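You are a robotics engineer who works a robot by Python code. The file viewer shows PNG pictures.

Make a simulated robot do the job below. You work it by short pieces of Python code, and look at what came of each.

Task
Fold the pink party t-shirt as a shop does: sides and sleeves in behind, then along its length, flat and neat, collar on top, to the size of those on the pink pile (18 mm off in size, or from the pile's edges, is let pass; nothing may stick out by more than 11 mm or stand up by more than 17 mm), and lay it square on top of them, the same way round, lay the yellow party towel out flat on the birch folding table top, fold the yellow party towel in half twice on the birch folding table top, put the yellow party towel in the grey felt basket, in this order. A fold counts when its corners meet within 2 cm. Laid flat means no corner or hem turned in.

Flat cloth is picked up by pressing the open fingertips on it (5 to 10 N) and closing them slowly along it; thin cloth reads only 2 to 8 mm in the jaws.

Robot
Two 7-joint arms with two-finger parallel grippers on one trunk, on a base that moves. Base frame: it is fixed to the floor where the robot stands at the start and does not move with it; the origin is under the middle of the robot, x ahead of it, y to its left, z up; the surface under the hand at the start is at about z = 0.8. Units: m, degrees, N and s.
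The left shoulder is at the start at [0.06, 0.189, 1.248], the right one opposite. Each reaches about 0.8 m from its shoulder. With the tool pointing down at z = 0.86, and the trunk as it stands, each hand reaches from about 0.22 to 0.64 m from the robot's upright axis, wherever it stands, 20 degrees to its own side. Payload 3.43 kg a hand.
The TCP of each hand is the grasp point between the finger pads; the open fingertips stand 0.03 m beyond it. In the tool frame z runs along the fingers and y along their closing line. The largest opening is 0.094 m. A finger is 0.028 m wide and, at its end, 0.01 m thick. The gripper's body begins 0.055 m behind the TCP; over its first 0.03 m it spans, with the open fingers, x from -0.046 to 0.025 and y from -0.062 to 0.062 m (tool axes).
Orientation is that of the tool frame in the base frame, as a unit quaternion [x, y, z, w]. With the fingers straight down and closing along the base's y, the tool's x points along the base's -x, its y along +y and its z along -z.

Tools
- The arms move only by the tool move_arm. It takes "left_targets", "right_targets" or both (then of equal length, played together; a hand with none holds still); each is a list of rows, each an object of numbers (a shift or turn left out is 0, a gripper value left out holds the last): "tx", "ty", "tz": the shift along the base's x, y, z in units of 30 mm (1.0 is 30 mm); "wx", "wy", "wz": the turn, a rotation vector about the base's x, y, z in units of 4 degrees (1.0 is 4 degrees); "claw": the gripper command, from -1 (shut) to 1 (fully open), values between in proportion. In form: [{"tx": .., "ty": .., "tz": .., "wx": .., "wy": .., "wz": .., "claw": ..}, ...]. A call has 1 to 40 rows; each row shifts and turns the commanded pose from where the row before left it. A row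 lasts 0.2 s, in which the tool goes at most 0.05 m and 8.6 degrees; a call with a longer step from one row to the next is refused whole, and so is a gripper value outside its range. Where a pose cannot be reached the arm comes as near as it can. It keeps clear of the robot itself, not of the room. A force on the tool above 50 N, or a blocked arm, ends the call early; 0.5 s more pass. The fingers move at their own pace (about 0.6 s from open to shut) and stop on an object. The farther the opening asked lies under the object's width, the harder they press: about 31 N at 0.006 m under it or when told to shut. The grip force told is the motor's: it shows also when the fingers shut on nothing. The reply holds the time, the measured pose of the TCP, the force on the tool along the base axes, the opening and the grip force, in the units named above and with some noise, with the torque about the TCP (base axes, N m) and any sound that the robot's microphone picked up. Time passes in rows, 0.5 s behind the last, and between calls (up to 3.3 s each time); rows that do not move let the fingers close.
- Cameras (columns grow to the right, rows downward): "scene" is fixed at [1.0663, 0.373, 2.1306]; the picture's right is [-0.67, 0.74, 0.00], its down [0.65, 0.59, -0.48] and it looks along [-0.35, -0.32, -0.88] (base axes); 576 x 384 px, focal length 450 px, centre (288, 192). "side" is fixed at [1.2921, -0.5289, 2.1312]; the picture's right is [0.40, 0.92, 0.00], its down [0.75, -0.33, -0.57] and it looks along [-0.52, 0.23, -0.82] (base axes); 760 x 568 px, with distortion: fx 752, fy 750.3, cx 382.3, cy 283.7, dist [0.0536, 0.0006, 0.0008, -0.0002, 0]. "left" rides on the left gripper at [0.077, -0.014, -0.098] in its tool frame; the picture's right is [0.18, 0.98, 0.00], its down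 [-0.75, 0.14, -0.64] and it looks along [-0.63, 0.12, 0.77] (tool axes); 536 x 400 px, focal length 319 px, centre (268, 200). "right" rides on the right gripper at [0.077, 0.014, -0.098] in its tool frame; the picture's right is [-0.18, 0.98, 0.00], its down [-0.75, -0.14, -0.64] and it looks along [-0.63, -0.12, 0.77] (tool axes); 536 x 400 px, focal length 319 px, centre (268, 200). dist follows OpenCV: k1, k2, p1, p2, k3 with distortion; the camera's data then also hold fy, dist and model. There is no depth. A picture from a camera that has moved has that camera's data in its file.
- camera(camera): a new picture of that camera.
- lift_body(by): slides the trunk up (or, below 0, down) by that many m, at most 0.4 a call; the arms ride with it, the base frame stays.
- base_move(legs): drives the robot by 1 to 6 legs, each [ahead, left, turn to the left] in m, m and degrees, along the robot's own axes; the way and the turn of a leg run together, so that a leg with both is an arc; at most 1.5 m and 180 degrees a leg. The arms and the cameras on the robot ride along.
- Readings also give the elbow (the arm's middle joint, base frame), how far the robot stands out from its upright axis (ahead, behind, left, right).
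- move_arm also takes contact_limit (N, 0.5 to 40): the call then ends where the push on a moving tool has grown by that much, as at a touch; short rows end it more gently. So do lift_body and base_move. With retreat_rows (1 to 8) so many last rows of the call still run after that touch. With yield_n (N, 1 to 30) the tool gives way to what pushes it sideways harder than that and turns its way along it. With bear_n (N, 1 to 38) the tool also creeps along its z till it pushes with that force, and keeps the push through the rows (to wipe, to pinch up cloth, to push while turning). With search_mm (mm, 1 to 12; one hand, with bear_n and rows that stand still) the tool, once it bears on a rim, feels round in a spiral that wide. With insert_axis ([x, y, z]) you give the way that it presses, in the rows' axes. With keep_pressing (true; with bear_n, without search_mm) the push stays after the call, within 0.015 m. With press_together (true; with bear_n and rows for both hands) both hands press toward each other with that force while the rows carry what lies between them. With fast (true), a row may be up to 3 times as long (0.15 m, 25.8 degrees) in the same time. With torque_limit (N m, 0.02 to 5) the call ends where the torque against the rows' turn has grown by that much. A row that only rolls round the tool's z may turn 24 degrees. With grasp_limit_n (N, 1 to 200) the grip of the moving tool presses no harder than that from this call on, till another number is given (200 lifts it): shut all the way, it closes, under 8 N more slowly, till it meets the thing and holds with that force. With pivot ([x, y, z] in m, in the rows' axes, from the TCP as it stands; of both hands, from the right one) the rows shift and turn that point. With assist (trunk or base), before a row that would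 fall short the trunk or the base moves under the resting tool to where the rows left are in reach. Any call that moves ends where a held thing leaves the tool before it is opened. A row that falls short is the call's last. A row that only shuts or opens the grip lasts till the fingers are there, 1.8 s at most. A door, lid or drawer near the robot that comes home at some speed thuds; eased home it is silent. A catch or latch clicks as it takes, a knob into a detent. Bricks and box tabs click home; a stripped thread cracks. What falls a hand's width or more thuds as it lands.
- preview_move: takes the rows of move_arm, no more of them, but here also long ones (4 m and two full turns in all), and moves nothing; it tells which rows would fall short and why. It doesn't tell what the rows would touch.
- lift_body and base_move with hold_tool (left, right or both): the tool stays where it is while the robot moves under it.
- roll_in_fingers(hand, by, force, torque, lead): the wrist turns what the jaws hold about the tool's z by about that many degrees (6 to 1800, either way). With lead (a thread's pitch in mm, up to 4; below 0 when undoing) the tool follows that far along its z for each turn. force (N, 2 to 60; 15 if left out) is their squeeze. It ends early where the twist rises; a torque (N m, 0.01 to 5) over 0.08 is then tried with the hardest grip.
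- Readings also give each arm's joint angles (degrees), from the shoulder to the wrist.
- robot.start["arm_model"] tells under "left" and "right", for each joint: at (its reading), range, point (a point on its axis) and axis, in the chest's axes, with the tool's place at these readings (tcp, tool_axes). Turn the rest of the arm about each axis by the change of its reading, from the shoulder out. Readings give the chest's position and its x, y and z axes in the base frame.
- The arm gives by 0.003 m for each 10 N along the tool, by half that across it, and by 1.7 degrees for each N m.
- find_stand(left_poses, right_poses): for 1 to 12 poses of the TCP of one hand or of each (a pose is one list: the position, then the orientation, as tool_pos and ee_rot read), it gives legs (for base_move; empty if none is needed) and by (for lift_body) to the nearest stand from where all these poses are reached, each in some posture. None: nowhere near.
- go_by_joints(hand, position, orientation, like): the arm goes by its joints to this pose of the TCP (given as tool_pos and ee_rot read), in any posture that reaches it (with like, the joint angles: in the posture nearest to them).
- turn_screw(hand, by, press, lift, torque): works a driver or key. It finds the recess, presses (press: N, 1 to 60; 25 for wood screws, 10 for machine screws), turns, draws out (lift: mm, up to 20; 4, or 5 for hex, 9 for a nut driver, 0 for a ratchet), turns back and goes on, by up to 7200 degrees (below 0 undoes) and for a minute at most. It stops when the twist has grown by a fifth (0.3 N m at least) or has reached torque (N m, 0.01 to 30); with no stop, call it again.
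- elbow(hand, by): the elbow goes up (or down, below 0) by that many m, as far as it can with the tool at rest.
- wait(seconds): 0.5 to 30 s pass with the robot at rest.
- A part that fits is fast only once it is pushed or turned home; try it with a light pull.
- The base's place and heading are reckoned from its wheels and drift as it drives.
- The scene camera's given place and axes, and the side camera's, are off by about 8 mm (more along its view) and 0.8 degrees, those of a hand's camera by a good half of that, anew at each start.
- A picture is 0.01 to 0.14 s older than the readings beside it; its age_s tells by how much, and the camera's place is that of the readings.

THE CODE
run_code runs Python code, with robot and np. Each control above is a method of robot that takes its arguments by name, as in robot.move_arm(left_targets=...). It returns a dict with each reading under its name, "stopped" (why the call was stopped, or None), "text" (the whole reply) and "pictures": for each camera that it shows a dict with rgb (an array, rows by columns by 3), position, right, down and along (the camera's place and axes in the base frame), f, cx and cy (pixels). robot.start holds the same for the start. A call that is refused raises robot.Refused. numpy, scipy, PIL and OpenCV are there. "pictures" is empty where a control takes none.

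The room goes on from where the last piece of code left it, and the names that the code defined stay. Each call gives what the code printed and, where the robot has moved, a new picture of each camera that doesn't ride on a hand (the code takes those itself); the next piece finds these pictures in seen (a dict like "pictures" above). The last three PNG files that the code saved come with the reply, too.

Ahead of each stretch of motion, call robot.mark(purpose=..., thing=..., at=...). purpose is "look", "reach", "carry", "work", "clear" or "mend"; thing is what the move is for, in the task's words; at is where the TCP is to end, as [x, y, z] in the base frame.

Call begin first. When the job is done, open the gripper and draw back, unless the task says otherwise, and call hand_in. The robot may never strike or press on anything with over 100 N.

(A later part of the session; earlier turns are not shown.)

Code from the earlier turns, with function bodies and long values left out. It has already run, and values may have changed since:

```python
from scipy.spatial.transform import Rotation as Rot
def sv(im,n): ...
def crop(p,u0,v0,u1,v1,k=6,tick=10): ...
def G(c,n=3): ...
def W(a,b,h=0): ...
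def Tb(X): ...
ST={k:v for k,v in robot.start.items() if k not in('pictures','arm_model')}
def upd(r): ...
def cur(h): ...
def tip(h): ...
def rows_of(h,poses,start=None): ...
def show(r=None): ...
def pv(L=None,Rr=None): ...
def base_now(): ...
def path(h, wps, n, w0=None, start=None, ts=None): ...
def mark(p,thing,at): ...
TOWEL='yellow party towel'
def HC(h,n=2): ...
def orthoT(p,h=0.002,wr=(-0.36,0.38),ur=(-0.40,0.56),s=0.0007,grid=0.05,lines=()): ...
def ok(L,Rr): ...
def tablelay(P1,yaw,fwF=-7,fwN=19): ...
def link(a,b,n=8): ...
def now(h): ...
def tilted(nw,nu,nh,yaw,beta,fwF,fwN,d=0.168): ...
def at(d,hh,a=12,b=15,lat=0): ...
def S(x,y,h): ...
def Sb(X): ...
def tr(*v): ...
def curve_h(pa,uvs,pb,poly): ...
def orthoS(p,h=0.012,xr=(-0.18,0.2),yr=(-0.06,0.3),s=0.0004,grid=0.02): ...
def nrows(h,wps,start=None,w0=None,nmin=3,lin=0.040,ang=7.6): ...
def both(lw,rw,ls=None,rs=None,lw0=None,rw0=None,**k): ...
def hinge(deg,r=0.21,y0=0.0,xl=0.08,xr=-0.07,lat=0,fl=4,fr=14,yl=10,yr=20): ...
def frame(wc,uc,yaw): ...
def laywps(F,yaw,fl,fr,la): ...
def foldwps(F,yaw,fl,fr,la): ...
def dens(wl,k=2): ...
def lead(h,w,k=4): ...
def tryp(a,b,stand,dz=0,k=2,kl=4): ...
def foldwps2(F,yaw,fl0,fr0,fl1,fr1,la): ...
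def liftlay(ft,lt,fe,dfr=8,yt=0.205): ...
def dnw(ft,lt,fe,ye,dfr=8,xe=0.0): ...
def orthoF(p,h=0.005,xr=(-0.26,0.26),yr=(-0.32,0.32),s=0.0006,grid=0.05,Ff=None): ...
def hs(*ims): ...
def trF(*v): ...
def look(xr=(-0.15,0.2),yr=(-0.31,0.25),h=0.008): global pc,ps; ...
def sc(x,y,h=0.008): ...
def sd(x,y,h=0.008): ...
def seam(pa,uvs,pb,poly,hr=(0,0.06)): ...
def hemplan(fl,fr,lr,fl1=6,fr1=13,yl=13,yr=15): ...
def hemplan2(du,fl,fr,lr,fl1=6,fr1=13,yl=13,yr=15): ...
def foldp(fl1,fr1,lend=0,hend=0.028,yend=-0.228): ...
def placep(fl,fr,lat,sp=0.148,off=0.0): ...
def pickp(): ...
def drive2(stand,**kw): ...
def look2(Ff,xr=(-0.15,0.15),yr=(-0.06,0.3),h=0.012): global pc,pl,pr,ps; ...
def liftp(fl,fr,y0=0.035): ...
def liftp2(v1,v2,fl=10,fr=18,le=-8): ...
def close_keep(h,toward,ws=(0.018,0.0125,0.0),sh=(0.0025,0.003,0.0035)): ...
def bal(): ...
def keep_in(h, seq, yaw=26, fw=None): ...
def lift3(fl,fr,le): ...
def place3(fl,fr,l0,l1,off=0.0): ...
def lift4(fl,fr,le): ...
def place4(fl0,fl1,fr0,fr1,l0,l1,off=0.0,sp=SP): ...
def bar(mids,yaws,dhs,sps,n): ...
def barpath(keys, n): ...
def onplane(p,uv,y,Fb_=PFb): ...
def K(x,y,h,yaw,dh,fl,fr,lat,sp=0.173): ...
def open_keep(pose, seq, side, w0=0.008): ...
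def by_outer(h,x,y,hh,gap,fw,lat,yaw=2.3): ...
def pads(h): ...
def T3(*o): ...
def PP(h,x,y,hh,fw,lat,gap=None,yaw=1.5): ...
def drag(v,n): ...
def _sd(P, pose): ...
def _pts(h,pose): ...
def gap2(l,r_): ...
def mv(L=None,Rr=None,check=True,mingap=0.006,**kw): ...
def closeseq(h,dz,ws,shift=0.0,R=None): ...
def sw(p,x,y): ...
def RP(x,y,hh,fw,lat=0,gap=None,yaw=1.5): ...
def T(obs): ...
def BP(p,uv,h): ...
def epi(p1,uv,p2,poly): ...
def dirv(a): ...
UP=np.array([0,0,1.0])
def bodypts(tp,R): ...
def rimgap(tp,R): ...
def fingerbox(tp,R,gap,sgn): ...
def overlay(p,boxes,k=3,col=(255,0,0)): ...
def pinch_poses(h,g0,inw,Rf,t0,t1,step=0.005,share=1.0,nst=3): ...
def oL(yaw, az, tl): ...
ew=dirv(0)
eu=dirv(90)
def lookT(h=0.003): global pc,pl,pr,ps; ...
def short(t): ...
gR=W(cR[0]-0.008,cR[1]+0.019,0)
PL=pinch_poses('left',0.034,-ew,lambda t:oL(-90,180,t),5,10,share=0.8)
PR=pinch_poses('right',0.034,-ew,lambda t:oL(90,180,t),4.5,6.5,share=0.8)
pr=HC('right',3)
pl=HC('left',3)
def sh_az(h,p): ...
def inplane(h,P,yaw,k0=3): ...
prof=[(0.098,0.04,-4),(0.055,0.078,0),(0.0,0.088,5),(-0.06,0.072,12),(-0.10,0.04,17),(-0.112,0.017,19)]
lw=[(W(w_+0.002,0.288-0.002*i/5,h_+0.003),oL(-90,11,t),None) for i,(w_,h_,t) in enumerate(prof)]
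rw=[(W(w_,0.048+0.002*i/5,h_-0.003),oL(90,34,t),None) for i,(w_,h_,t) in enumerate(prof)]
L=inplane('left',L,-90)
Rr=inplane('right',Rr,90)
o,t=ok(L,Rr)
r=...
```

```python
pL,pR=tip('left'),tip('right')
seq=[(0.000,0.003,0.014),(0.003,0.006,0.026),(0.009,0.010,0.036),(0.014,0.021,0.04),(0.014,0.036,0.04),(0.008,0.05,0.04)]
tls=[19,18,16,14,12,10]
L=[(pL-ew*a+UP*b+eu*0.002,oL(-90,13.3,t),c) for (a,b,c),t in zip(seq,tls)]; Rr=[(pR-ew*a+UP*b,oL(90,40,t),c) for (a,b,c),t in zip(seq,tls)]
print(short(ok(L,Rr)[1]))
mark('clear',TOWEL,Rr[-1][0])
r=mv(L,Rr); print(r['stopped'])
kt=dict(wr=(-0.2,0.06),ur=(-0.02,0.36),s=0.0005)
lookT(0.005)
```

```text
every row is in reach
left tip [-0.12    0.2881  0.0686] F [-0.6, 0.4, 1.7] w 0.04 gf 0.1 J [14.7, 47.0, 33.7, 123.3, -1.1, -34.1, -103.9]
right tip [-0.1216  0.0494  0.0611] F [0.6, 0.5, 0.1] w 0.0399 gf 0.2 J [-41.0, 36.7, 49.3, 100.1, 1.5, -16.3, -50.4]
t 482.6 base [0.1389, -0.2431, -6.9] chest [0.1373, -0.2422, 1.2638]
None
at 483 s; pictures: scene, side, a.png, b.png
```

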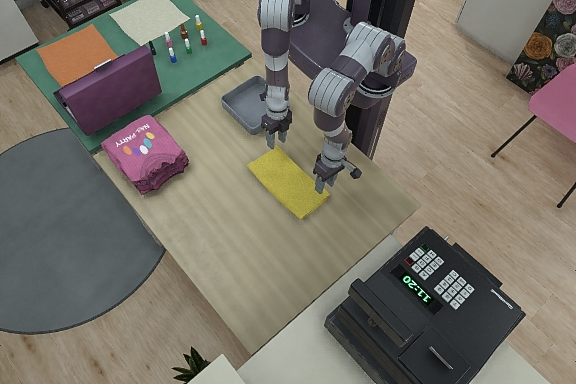

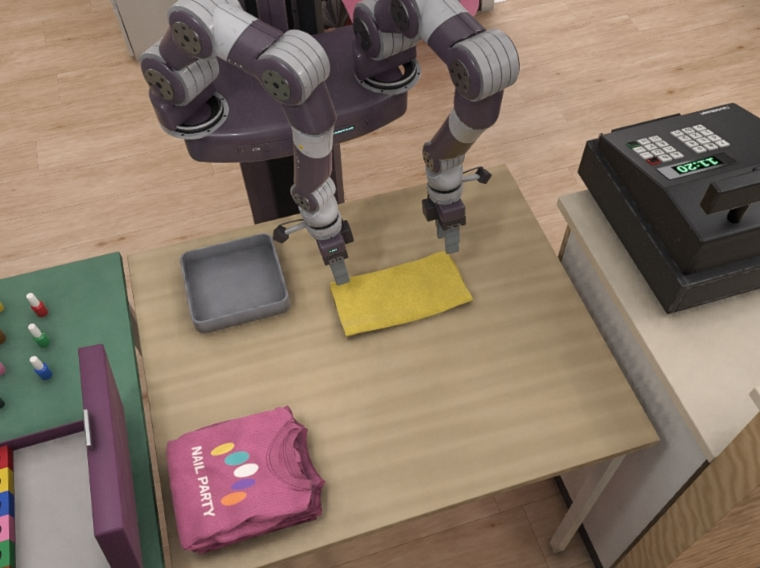

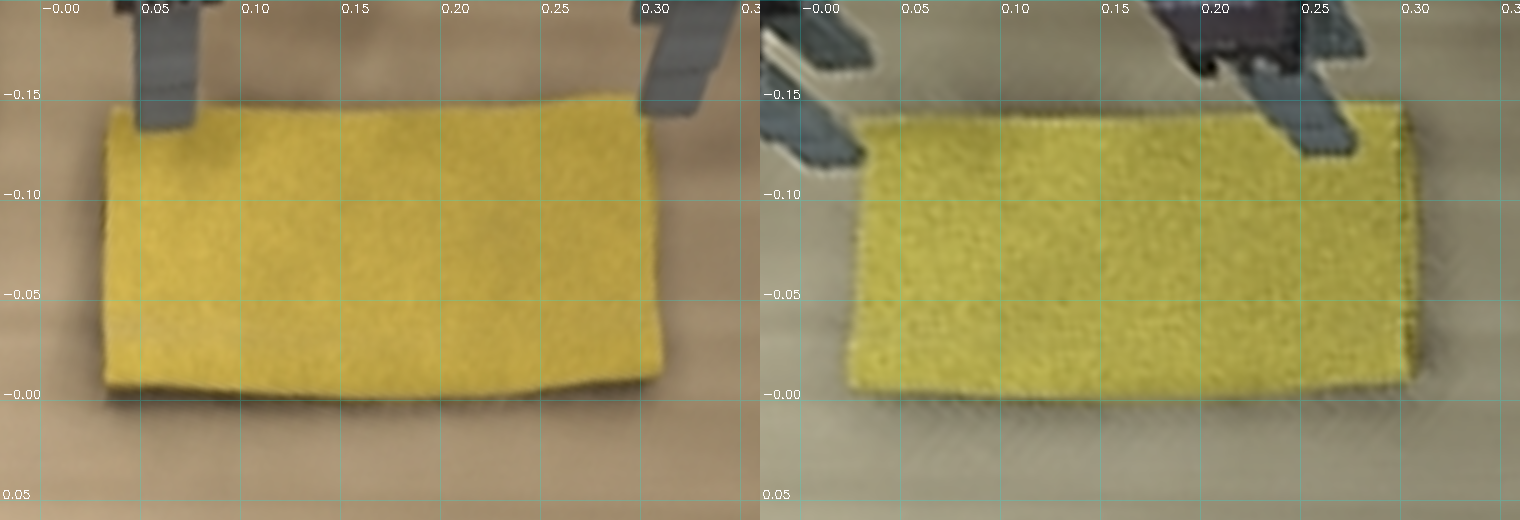

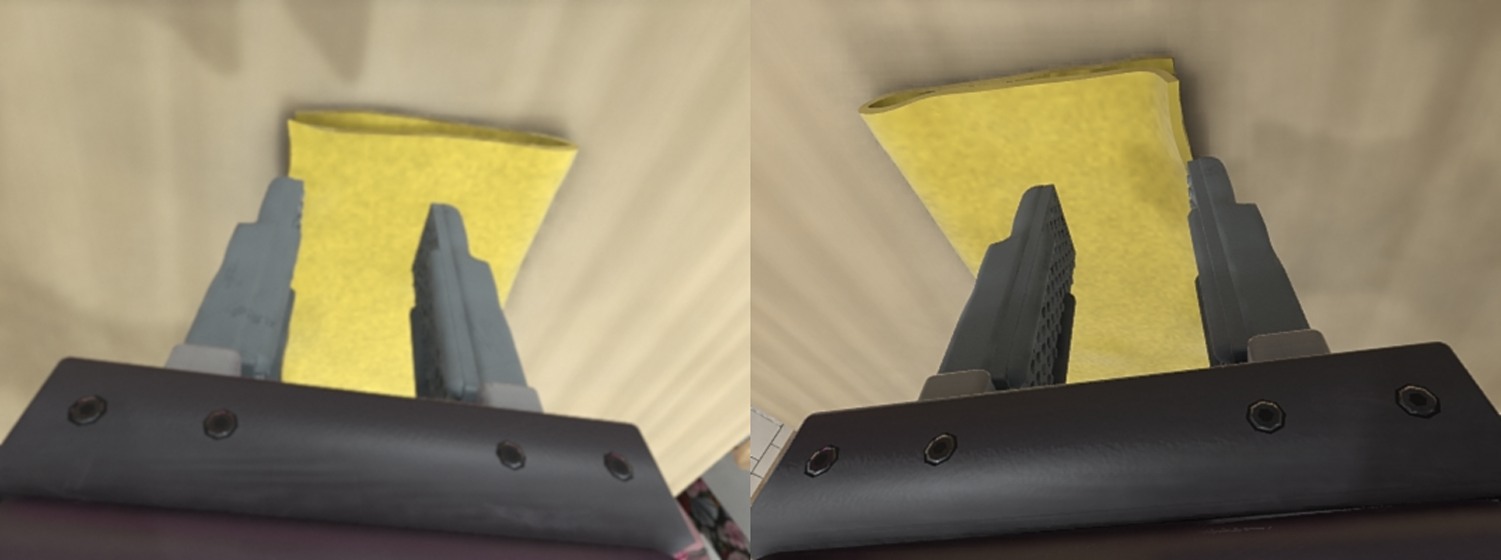

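```python
e1=BP(pr,((1175-750)/1.4-1,60/1.4-1),0.001); e2=BP(pr,((862-750)/1.4-1,107/1.4-1),0.006); e3=BP(pr,((1020-750)/1.4-1,74/1.4-1),0.001)
print(e1,e2,e3,BP(pl,(293/1.4-5,112/1.4+7),0.006),BP(pl,(577/1.4-5,148/1.4+7),0.011))
g2=W(-0.073,0.029+0.009,0)
lw=[(W(-0.09,0.36,0.12),oL(-90,25,0),0.05),(W(-0.04,0.46,0.14),oL(-90,25,0),0.05)]
rw=[(g2+UP*0.04,oL(25,80,8),0.042),(g2+UP*0.012,oL(0,90,8),0.042)]
L,Rr=both(lw,rw); print(len(L),short(ok(L,Rr)[1]))
for tend in (0,8,15):
    prof=[(0.052,0.0,14),(0.065,0.04,10),(0.11,0.078,5),(0.165,0.088,0),(0.225,0.072,-tend*0.5),(0.265,0.042,-tend*0.85),(0.277,0.02,-tend)]
    R2=path('right',[(W(-0.073,u_,h_),oL(0,90,t),None) for u_,h_,t in prof],18,start=Rr[-1])
    print(tend,short(ok(L+[L[-1]]*18,Rr+R2)[1]),round(min(gap2(L[-1],b) for b in R2),3))
```

```text
[-0.1382  0.0278  0.001 ] [-0.0064  0.0253  0.006 ] [-0.0776  0.0241  0.001 ] [-0.1423  0.2995  0.006 ] [-0.0067  0.3002  0.011 ]
17 every row is in reach
0 right hand: row 26, 27, 28, 29, 30, 31, 32, 34 (row 26: joint 7 at its end; short by 0.023 m and 2.0 degrees) 0.085
8 right hand: row 26, 27, 28, 29, 30, 31, 32, 33, 34, 35 (row 26: joint 7 at its end; short by 0.027 m and 3.0 degrees) 0.051
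15 right hand: row 25, 26, 27, 28, 29, 30, 31, 32, 33, 34, 35 (row 25: the arm can't take that pose from this posture; short by 0.02 m and 2.0 degrees) 0.017
at 483 s; pictures: scene, side
```

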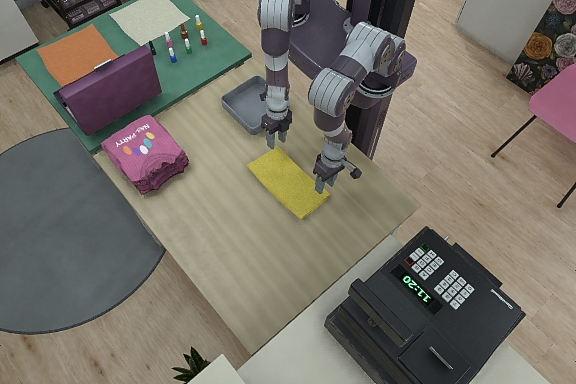

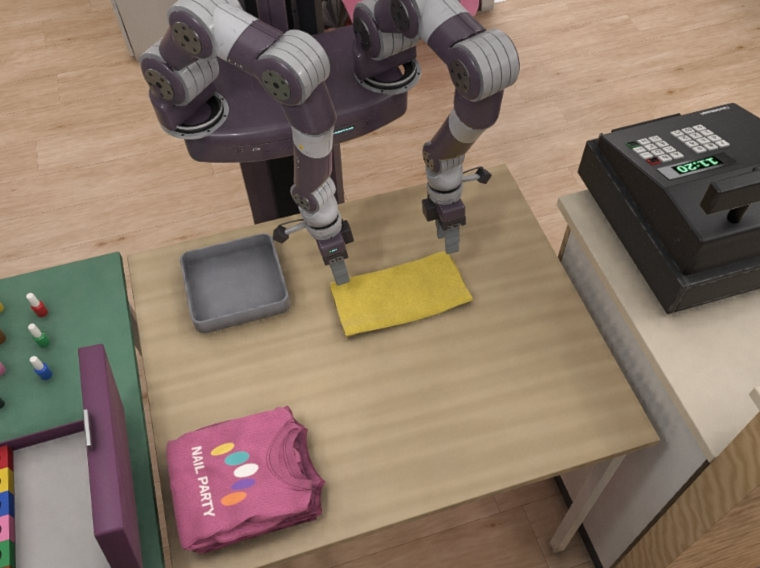

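```python
g2=W(-0.073,0.026+0.009,0)
rw=[(g2+UP*0.04,oL(25,80,8),0.042),(g2+UP*0.012,oL(0,90,8),0.042)]
L,Rr=both(lw,rw); print(len(L),short(ok(L,Rr)[1]))
def fold2(start,tend,uend=0.277,n=17,w_=-0.073):
    prof=[(0.062,0.04,15),(0.11,0.078,9),(0.165,0.088,1),(0.225,0.072,-tend*0.5),(uend-0.012,0.042,-tend*0.85),(uend,0.02,-tend)]
    P=path('right',[(W(w_,u_,h_),oL(0,sh_az('right',W(w_,u_,0)),t),None) for u_,h_,t in prof],n,start=start)
    return inplane('right',P,0,k0=4)
st=(W(-0.073,0.05,-0.002),oL(0,90,14),None)
for tend in (0,5,10,15):
    R2=link(Rr[-1],st,3)+fold2(st,tend)
    print(tend,short(ok(L+[L[-1]]*len(R2),Rr+R2)[1]),round(min(gap2(L[-1],b) for b in R2),3))
```

```text
17 every row is in reach
0 every row is in reach 0.085
5 every row is in reach 0.068
10 right hand: row 36, 37 (row 36: joint 6 at its end; short by 0.006 m and 0.0 degrees) 0.049
15 right hand: row 34, 35, 36, 37 (row 34: joint 6 at its end; short by 0.005 m and 1.0 degrees) 0.028
at 483 s; pictures: scene, side
```

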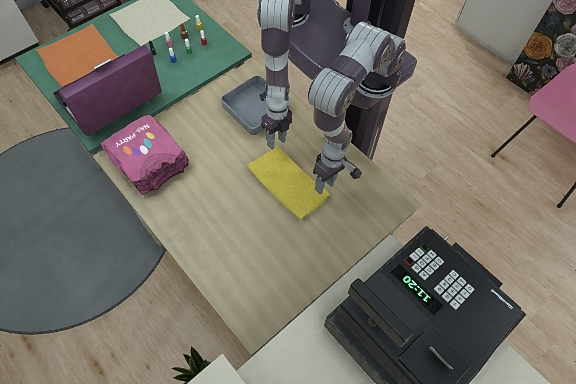

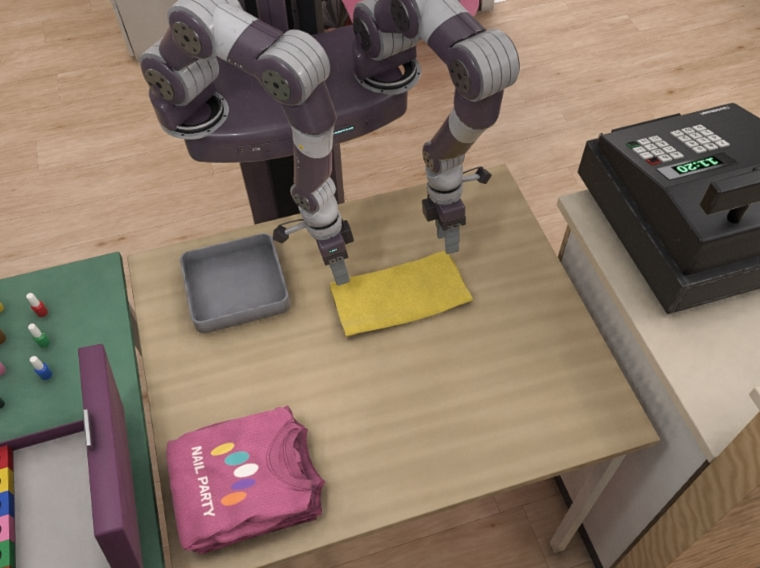

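```python
mark('reach',TOWEL,g2)
r=mv(L,Rr); print(r['stopped'])
pr=HC('right',3); pl=HC('left',3)
sv(overlay(pr,[fingerbox(g2-UP*0.001,cur('right')[1],0.042,s) for s in (1,-1)],k=2),'b.png')
```

```text
left tip [-0.0392  0.4605  0.1394] F [-0.7, 0.6, 1.8] w 0.0491 gf 0.0 J [36.1, 51.4, 6.0, 105.5, -0.8, 16.8, -125.5]
right tip [-0.0722  0.0355  0.0117] F [0.0, 0.1, -0.2] w 0.0428 gf 0.0 J [-28.2, 67.7, 14.2, 104.2, -36.0, -12.6, 63.9]
t 487.1 base [0.1389, -0.2431, -6.9] chest [0.1381, -0.2415, 1.271]
None
at 487 s; pictures: scene, side, b.png
```

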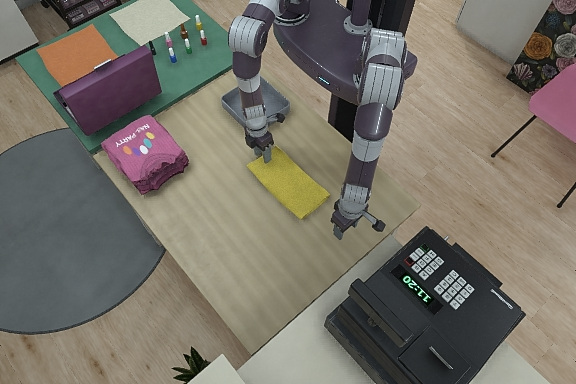

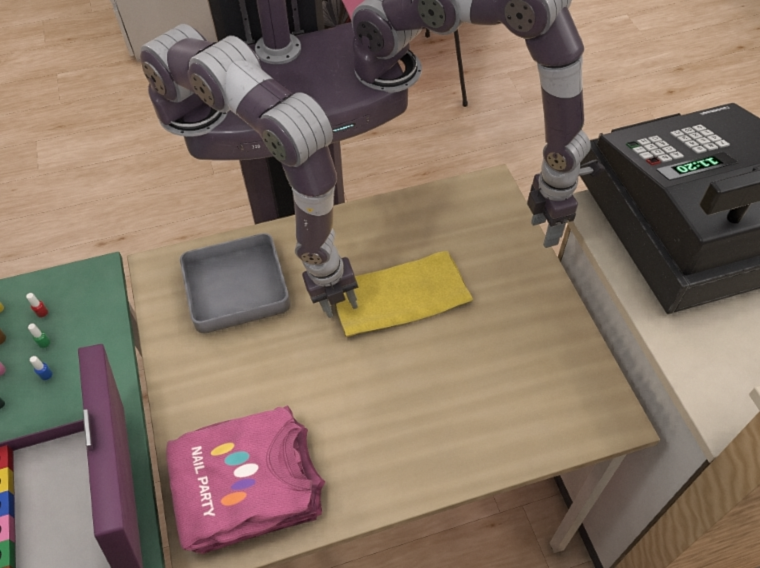

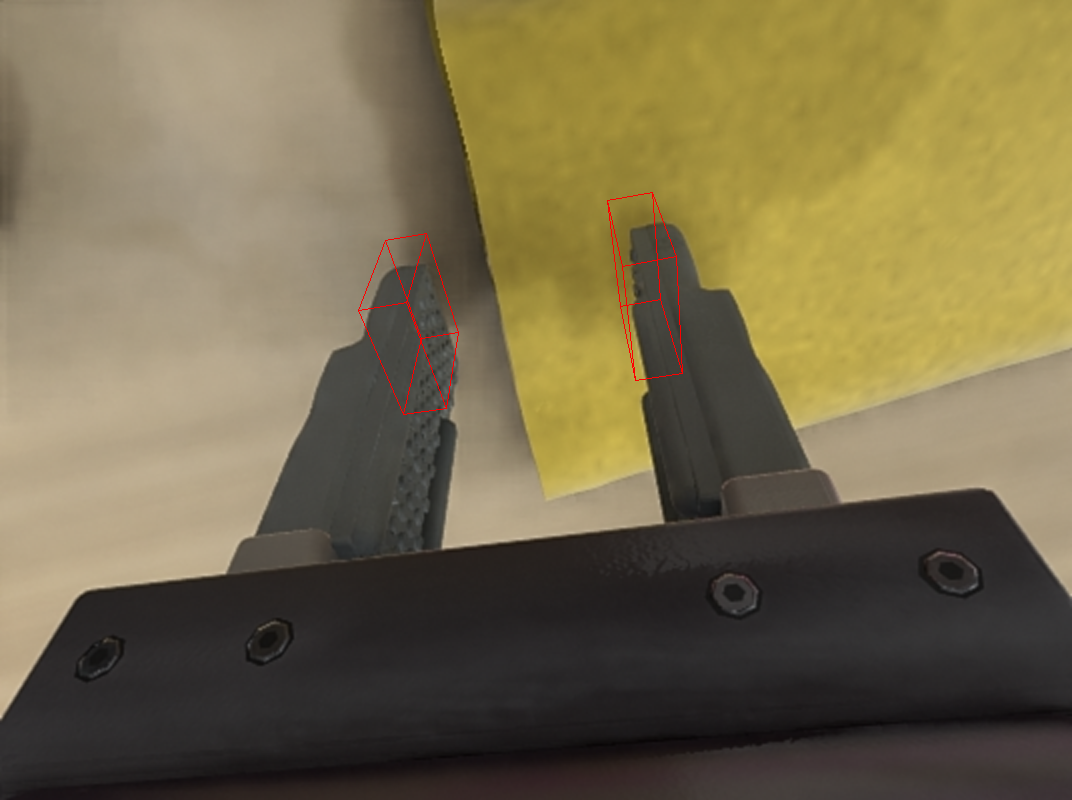

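```python
PR=pinch_poses('right',0.042,eu,lambda t:oL(0,90,t),9,15,share=0.8,nst=5)
print(short(pv(None,PR)['text']))
r=upd(robot.move_arm(right_targets=rows_of('right',PR),bear_n=7)); show(r); print(r['stopped'])
pr=HC('right',3); ps=G('side',4)
sv(hs(crop(pr,130,0,430,260,3),crop(ps,300,260,380,350,8)),'b.png')
```

```text
every row is in reach
left tip [-0.0394  0.4602  0.1395] F [-0.8, 0.5, 1.5] w 0.0491 gf 0.0 J [36.1, 51.5, 6.0, 105.5, -0.9, 16.8, -125.4]
right tip [-0.0725  0.052  -0.0004] F [0.3, -2.3, 5.4] w 0.0113 gf 17.1 J [-26.9, 71.6, 12.7, 103.1, -42.7, -19.1, 69.0]
t 489.9 base [0.1389, -0.2431, -6.9] chest [0.1376, -0.2419, 1.2711]
None
at 490 s; pictures: scene, side, b.png
```

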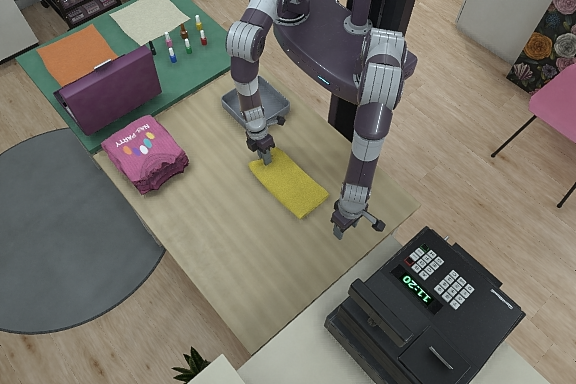

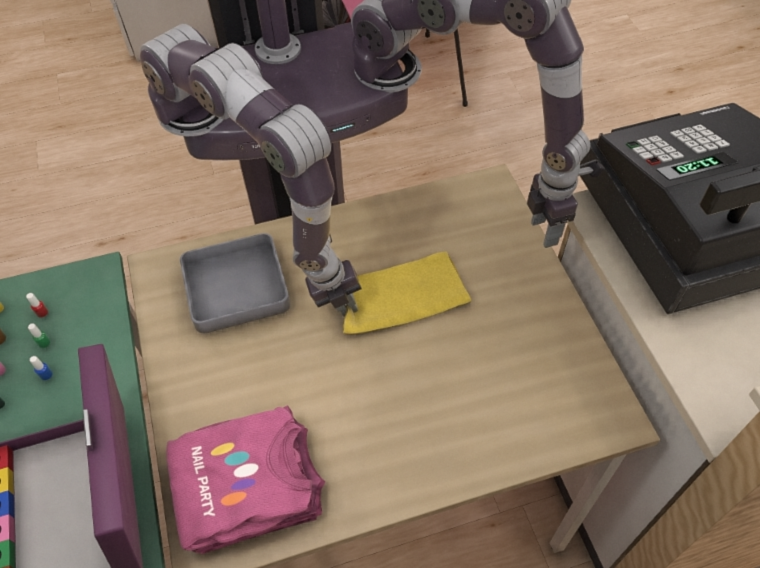

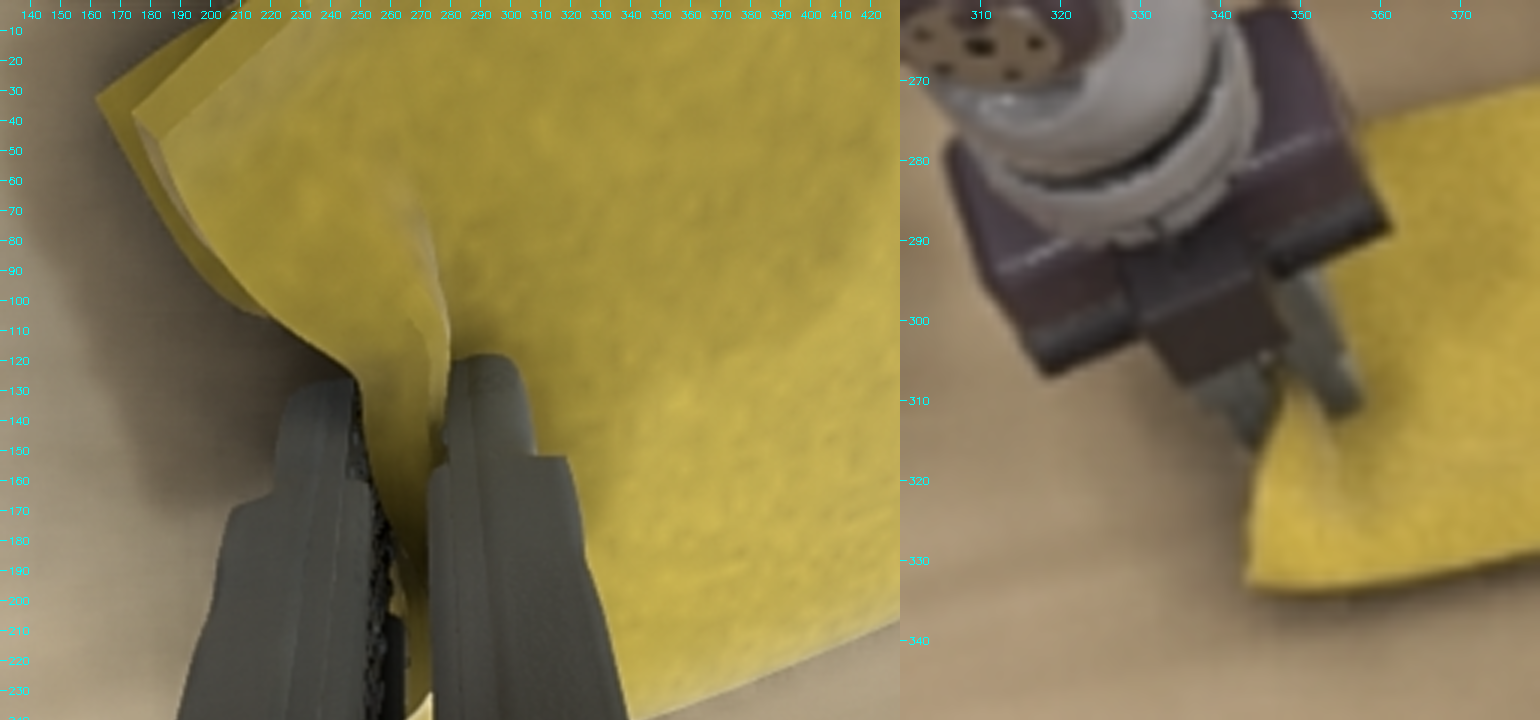

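```python
pl=HC('left',3); pc=G('scene',4)
sv(hs(orthoT(ps,0.005,**kt),orthoT(pc,0.005,**kt)),'c.png')
R2=fold2(None,6,uend=0.270,n=17,w_=-0.0735)
print(short(pv(None,R2)['text']))
mark('work',TOWEL,R2[-1][0])
r=mv(None,R2); print(r['stopped'])
lookT(0.008)
```

```text
every row is in reach
left tip [-0.0393  0.4602  0.1395] F [-0.7, 0.3, 1.8] w 0.0491 gf 0.1 J [35.9, 51.3, 6.0, 105.6, -1.0, 16.7, -125.1]
right tip [-0.074   0.2705  0.0184] F [0.1, 0.2, 0.0] w 0.0113 gf 17.2 J [-56.3, 92.5, -4.1, 49.9, 0.3, 47.4, 56.0]
t 493.8 base [0.1389, -0.2431, -6.9] chest [0.1377, -0.2404, 1.2709]
None
at 494 s; pictures: scene, side, c.png, a.png, b.png
```

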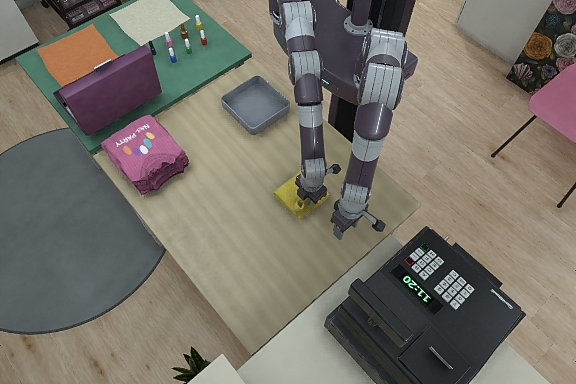

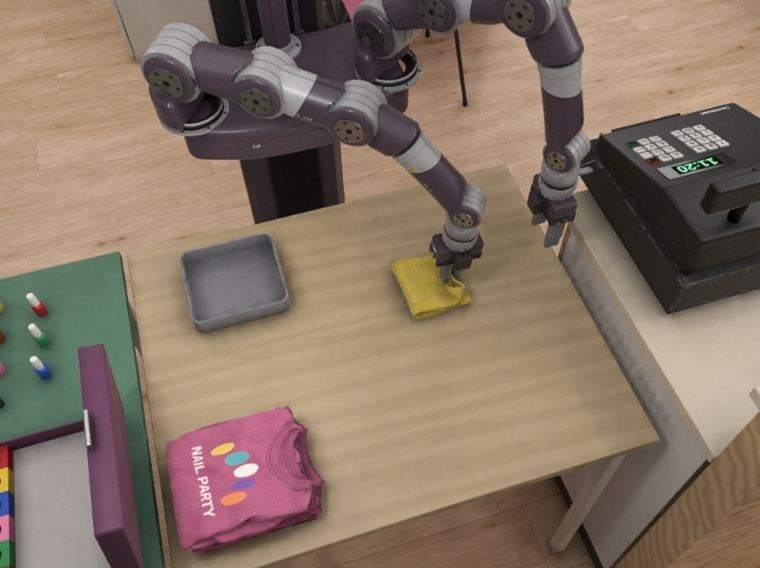

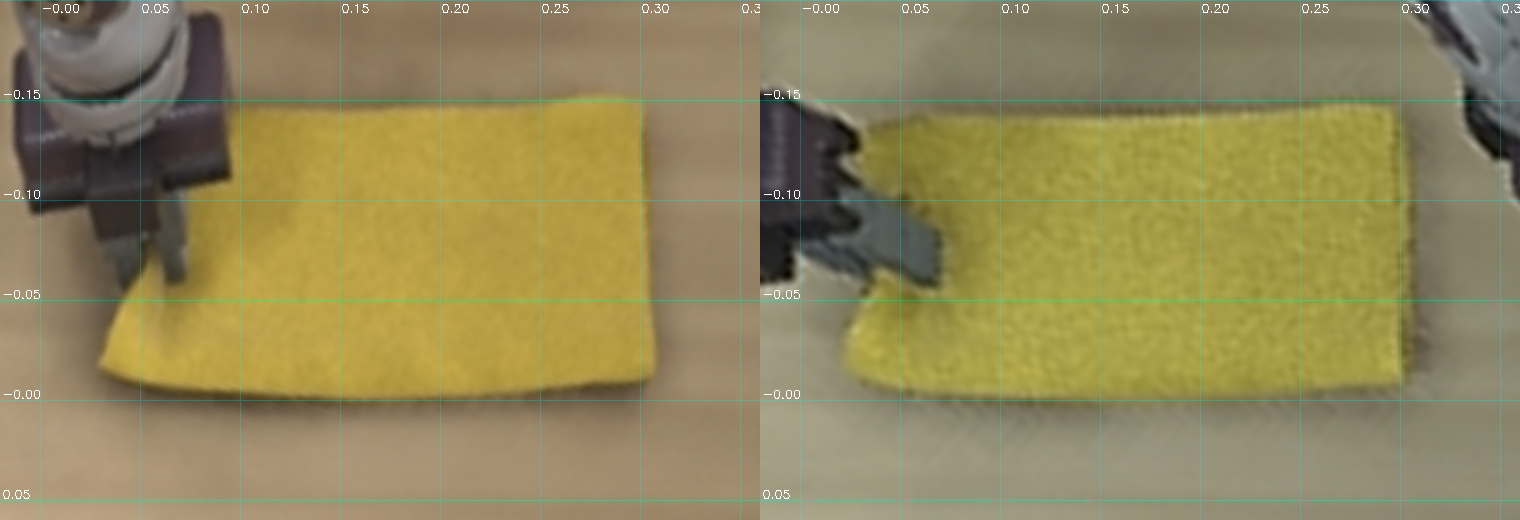

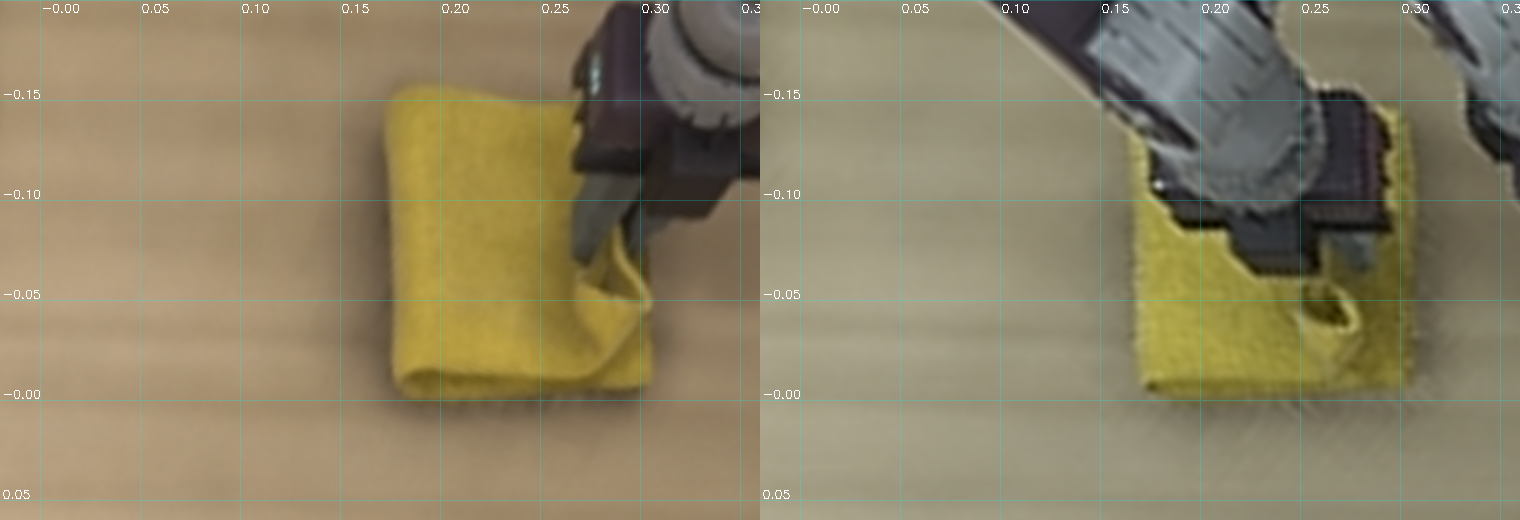

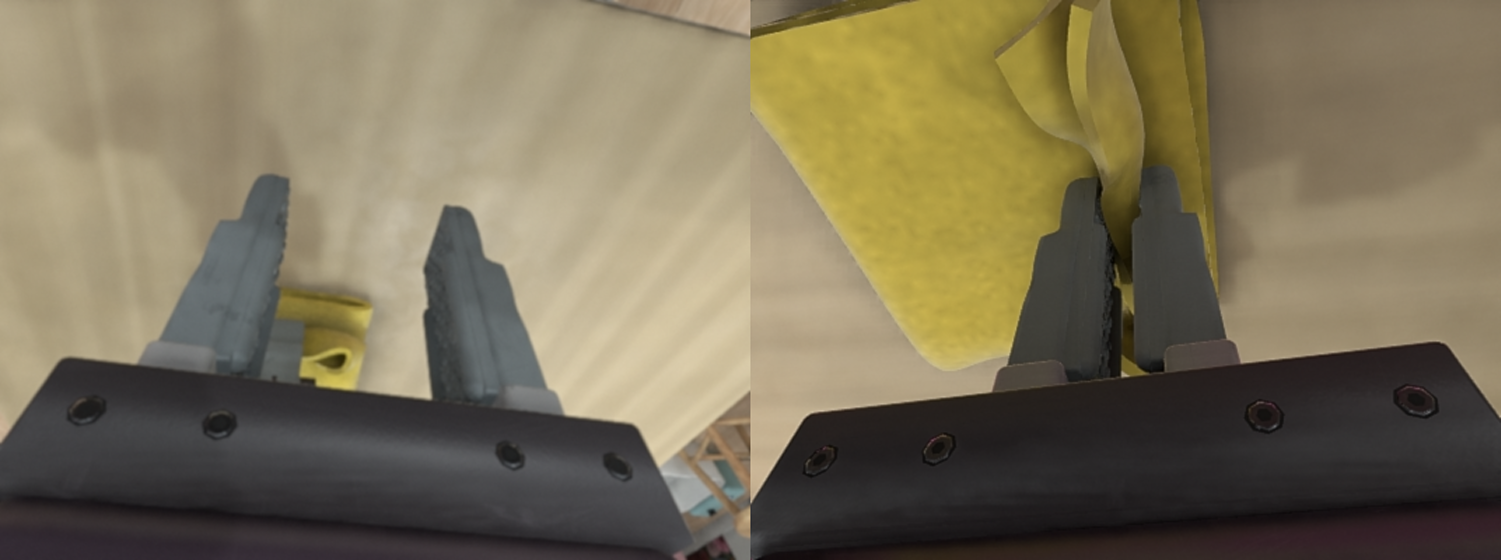

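```python
p=tip('right')
seq=[(0.004,0.001,0.020,-5),(0.011,0.001,0.034,-3),(0.019,0.001,0.048,-1),(0.029,0.001,0.05,0),(0.040,0.002,0.05,2),(0.049,0.006,0.05,4),(0.052,0.02,0.05,4),(0.045,0.045,0.05,3),(0.03,0.065,0.05,2)]
R2=[(p+eu*a+UP*b,oL(0,sh_az('right',p+eu*a),t),c) for a,b,c,t in seq]
print(short(pv(None,R2)['text']))
mark('clear',TOWEL,R2[-1][0])
r=mv(None,R2); print(r['stopped'])
kt=dict(wr=(-0.2,0.06),ur=(0.1,0.36),s=0.0004)
lookT(0.01)
```

```text
every row is in reach
left tip [-0.0394  0.4601  0.1396] F [-1.1, 0.5, 1.7] w 0.0491 gf 0.1 J [35.9, 51.4, 6.0, 105.6, -1.0, 16.7, -125.1]
right tip [-0.0744  0.301   0.0832] F [0.1, 0.0, -0.2] w 0.0503 gf 0.1 J [-58.4, 77.5, -0.4, 63.3, -0.1, 37.2, 58.3]
t 496.0 base [0.1389, -0.2431, -6.9] chest [0.1376, -0.2407, 1.2708]
None
at 496 s; pictures: scene, side, a.png, b.png
```

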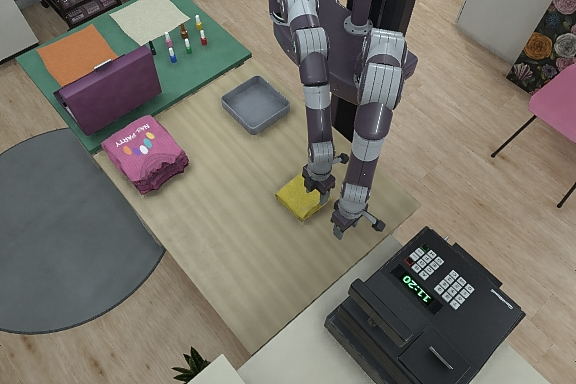

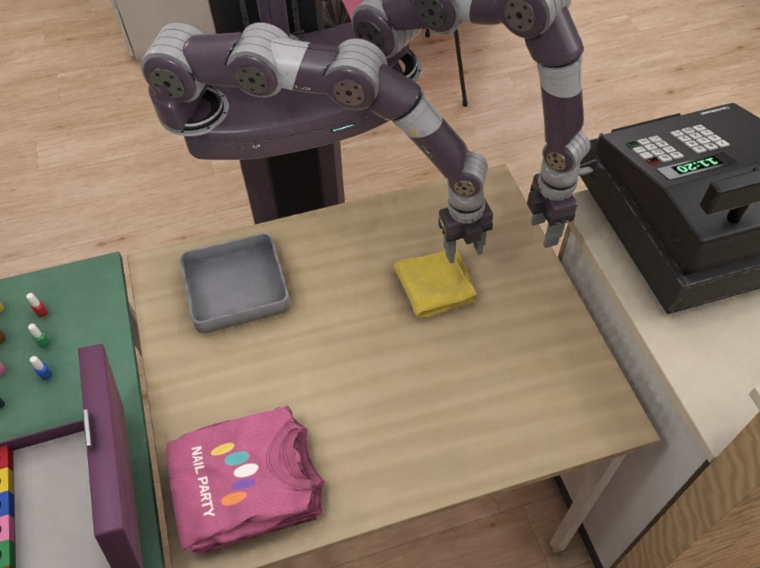

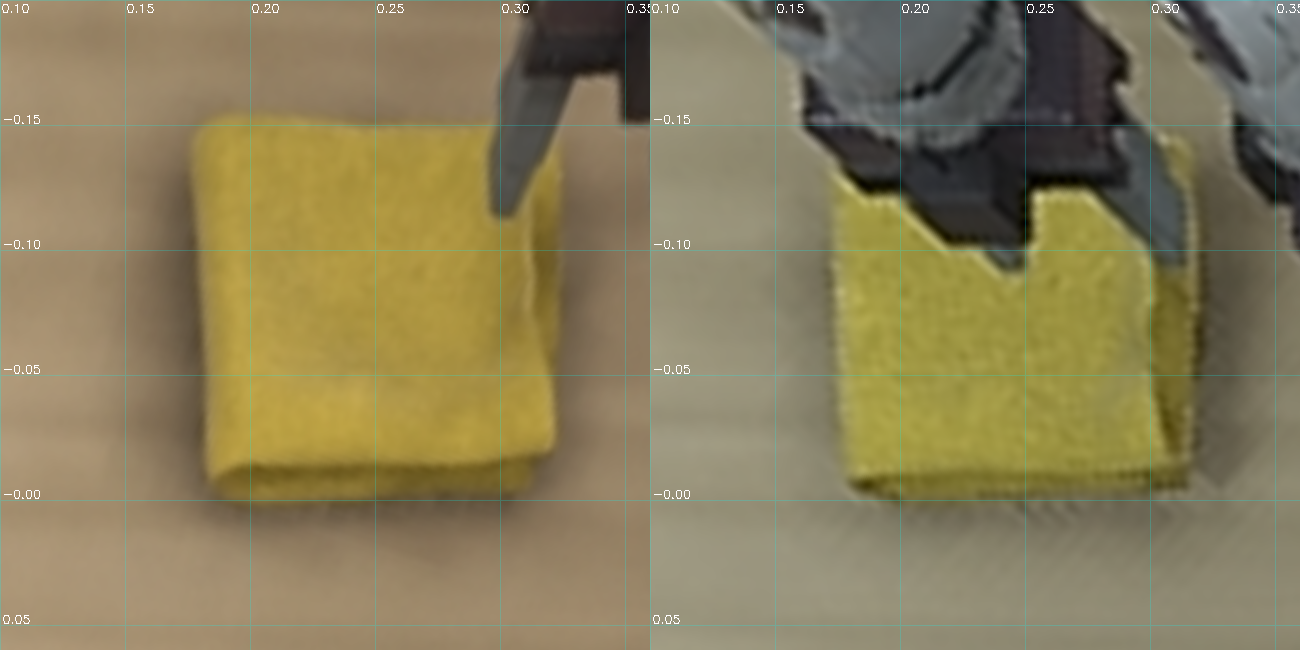

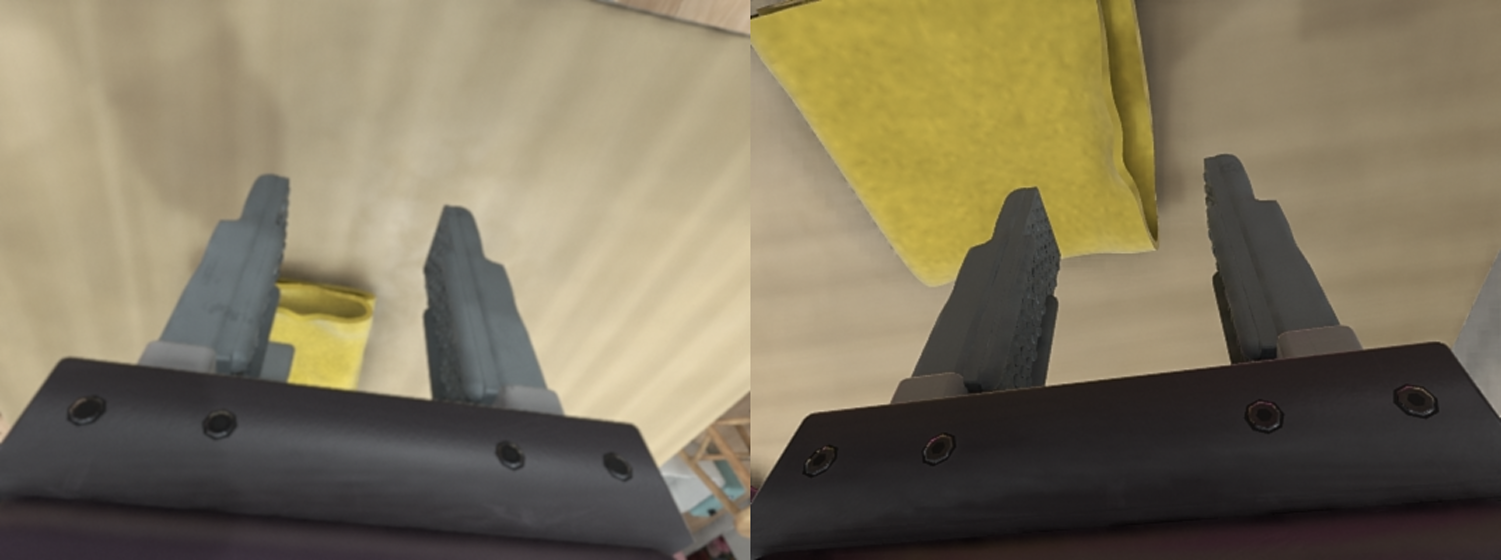

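```python
q=W(-0.115,0.215,0.085)
R2=path('right',[(q,oL(0,sh_az('right',q),0),0.06)],5)
print(short(pv(None,R2)['text']))
mark('reach',TOWEL,W(-0.075,0.185,0.0))
r=mv(None,R2); print(r['stopped'])
lookT(0.01)
sv(crop(pr,170,0,536,240,4),'c.png')
```

```text
every row is in reach
left tip [-0.0394  0.4604  0.1394] F [-1.0, 0.3, 1.8] w 0.0491 gf 0.0 J [35.9, 51.4, 6.0, 105.5, -1.0, 16.8, -125.1]
right tip [-0.1149  0.2142  0.0853] F [0.4, 0.2, -0.1] w 0.0592 gf 0.1 J [-56.8, 62.0, 9.7, 87.0, 0.0, 21.6, 56.9]
t 497.5 base [0.1389, -0.2431, -6.9] chest [0.1375, -0.2406, 1.2708]
None
at 497 s; pictures: scene, side, a.png, b.png, c.png
```

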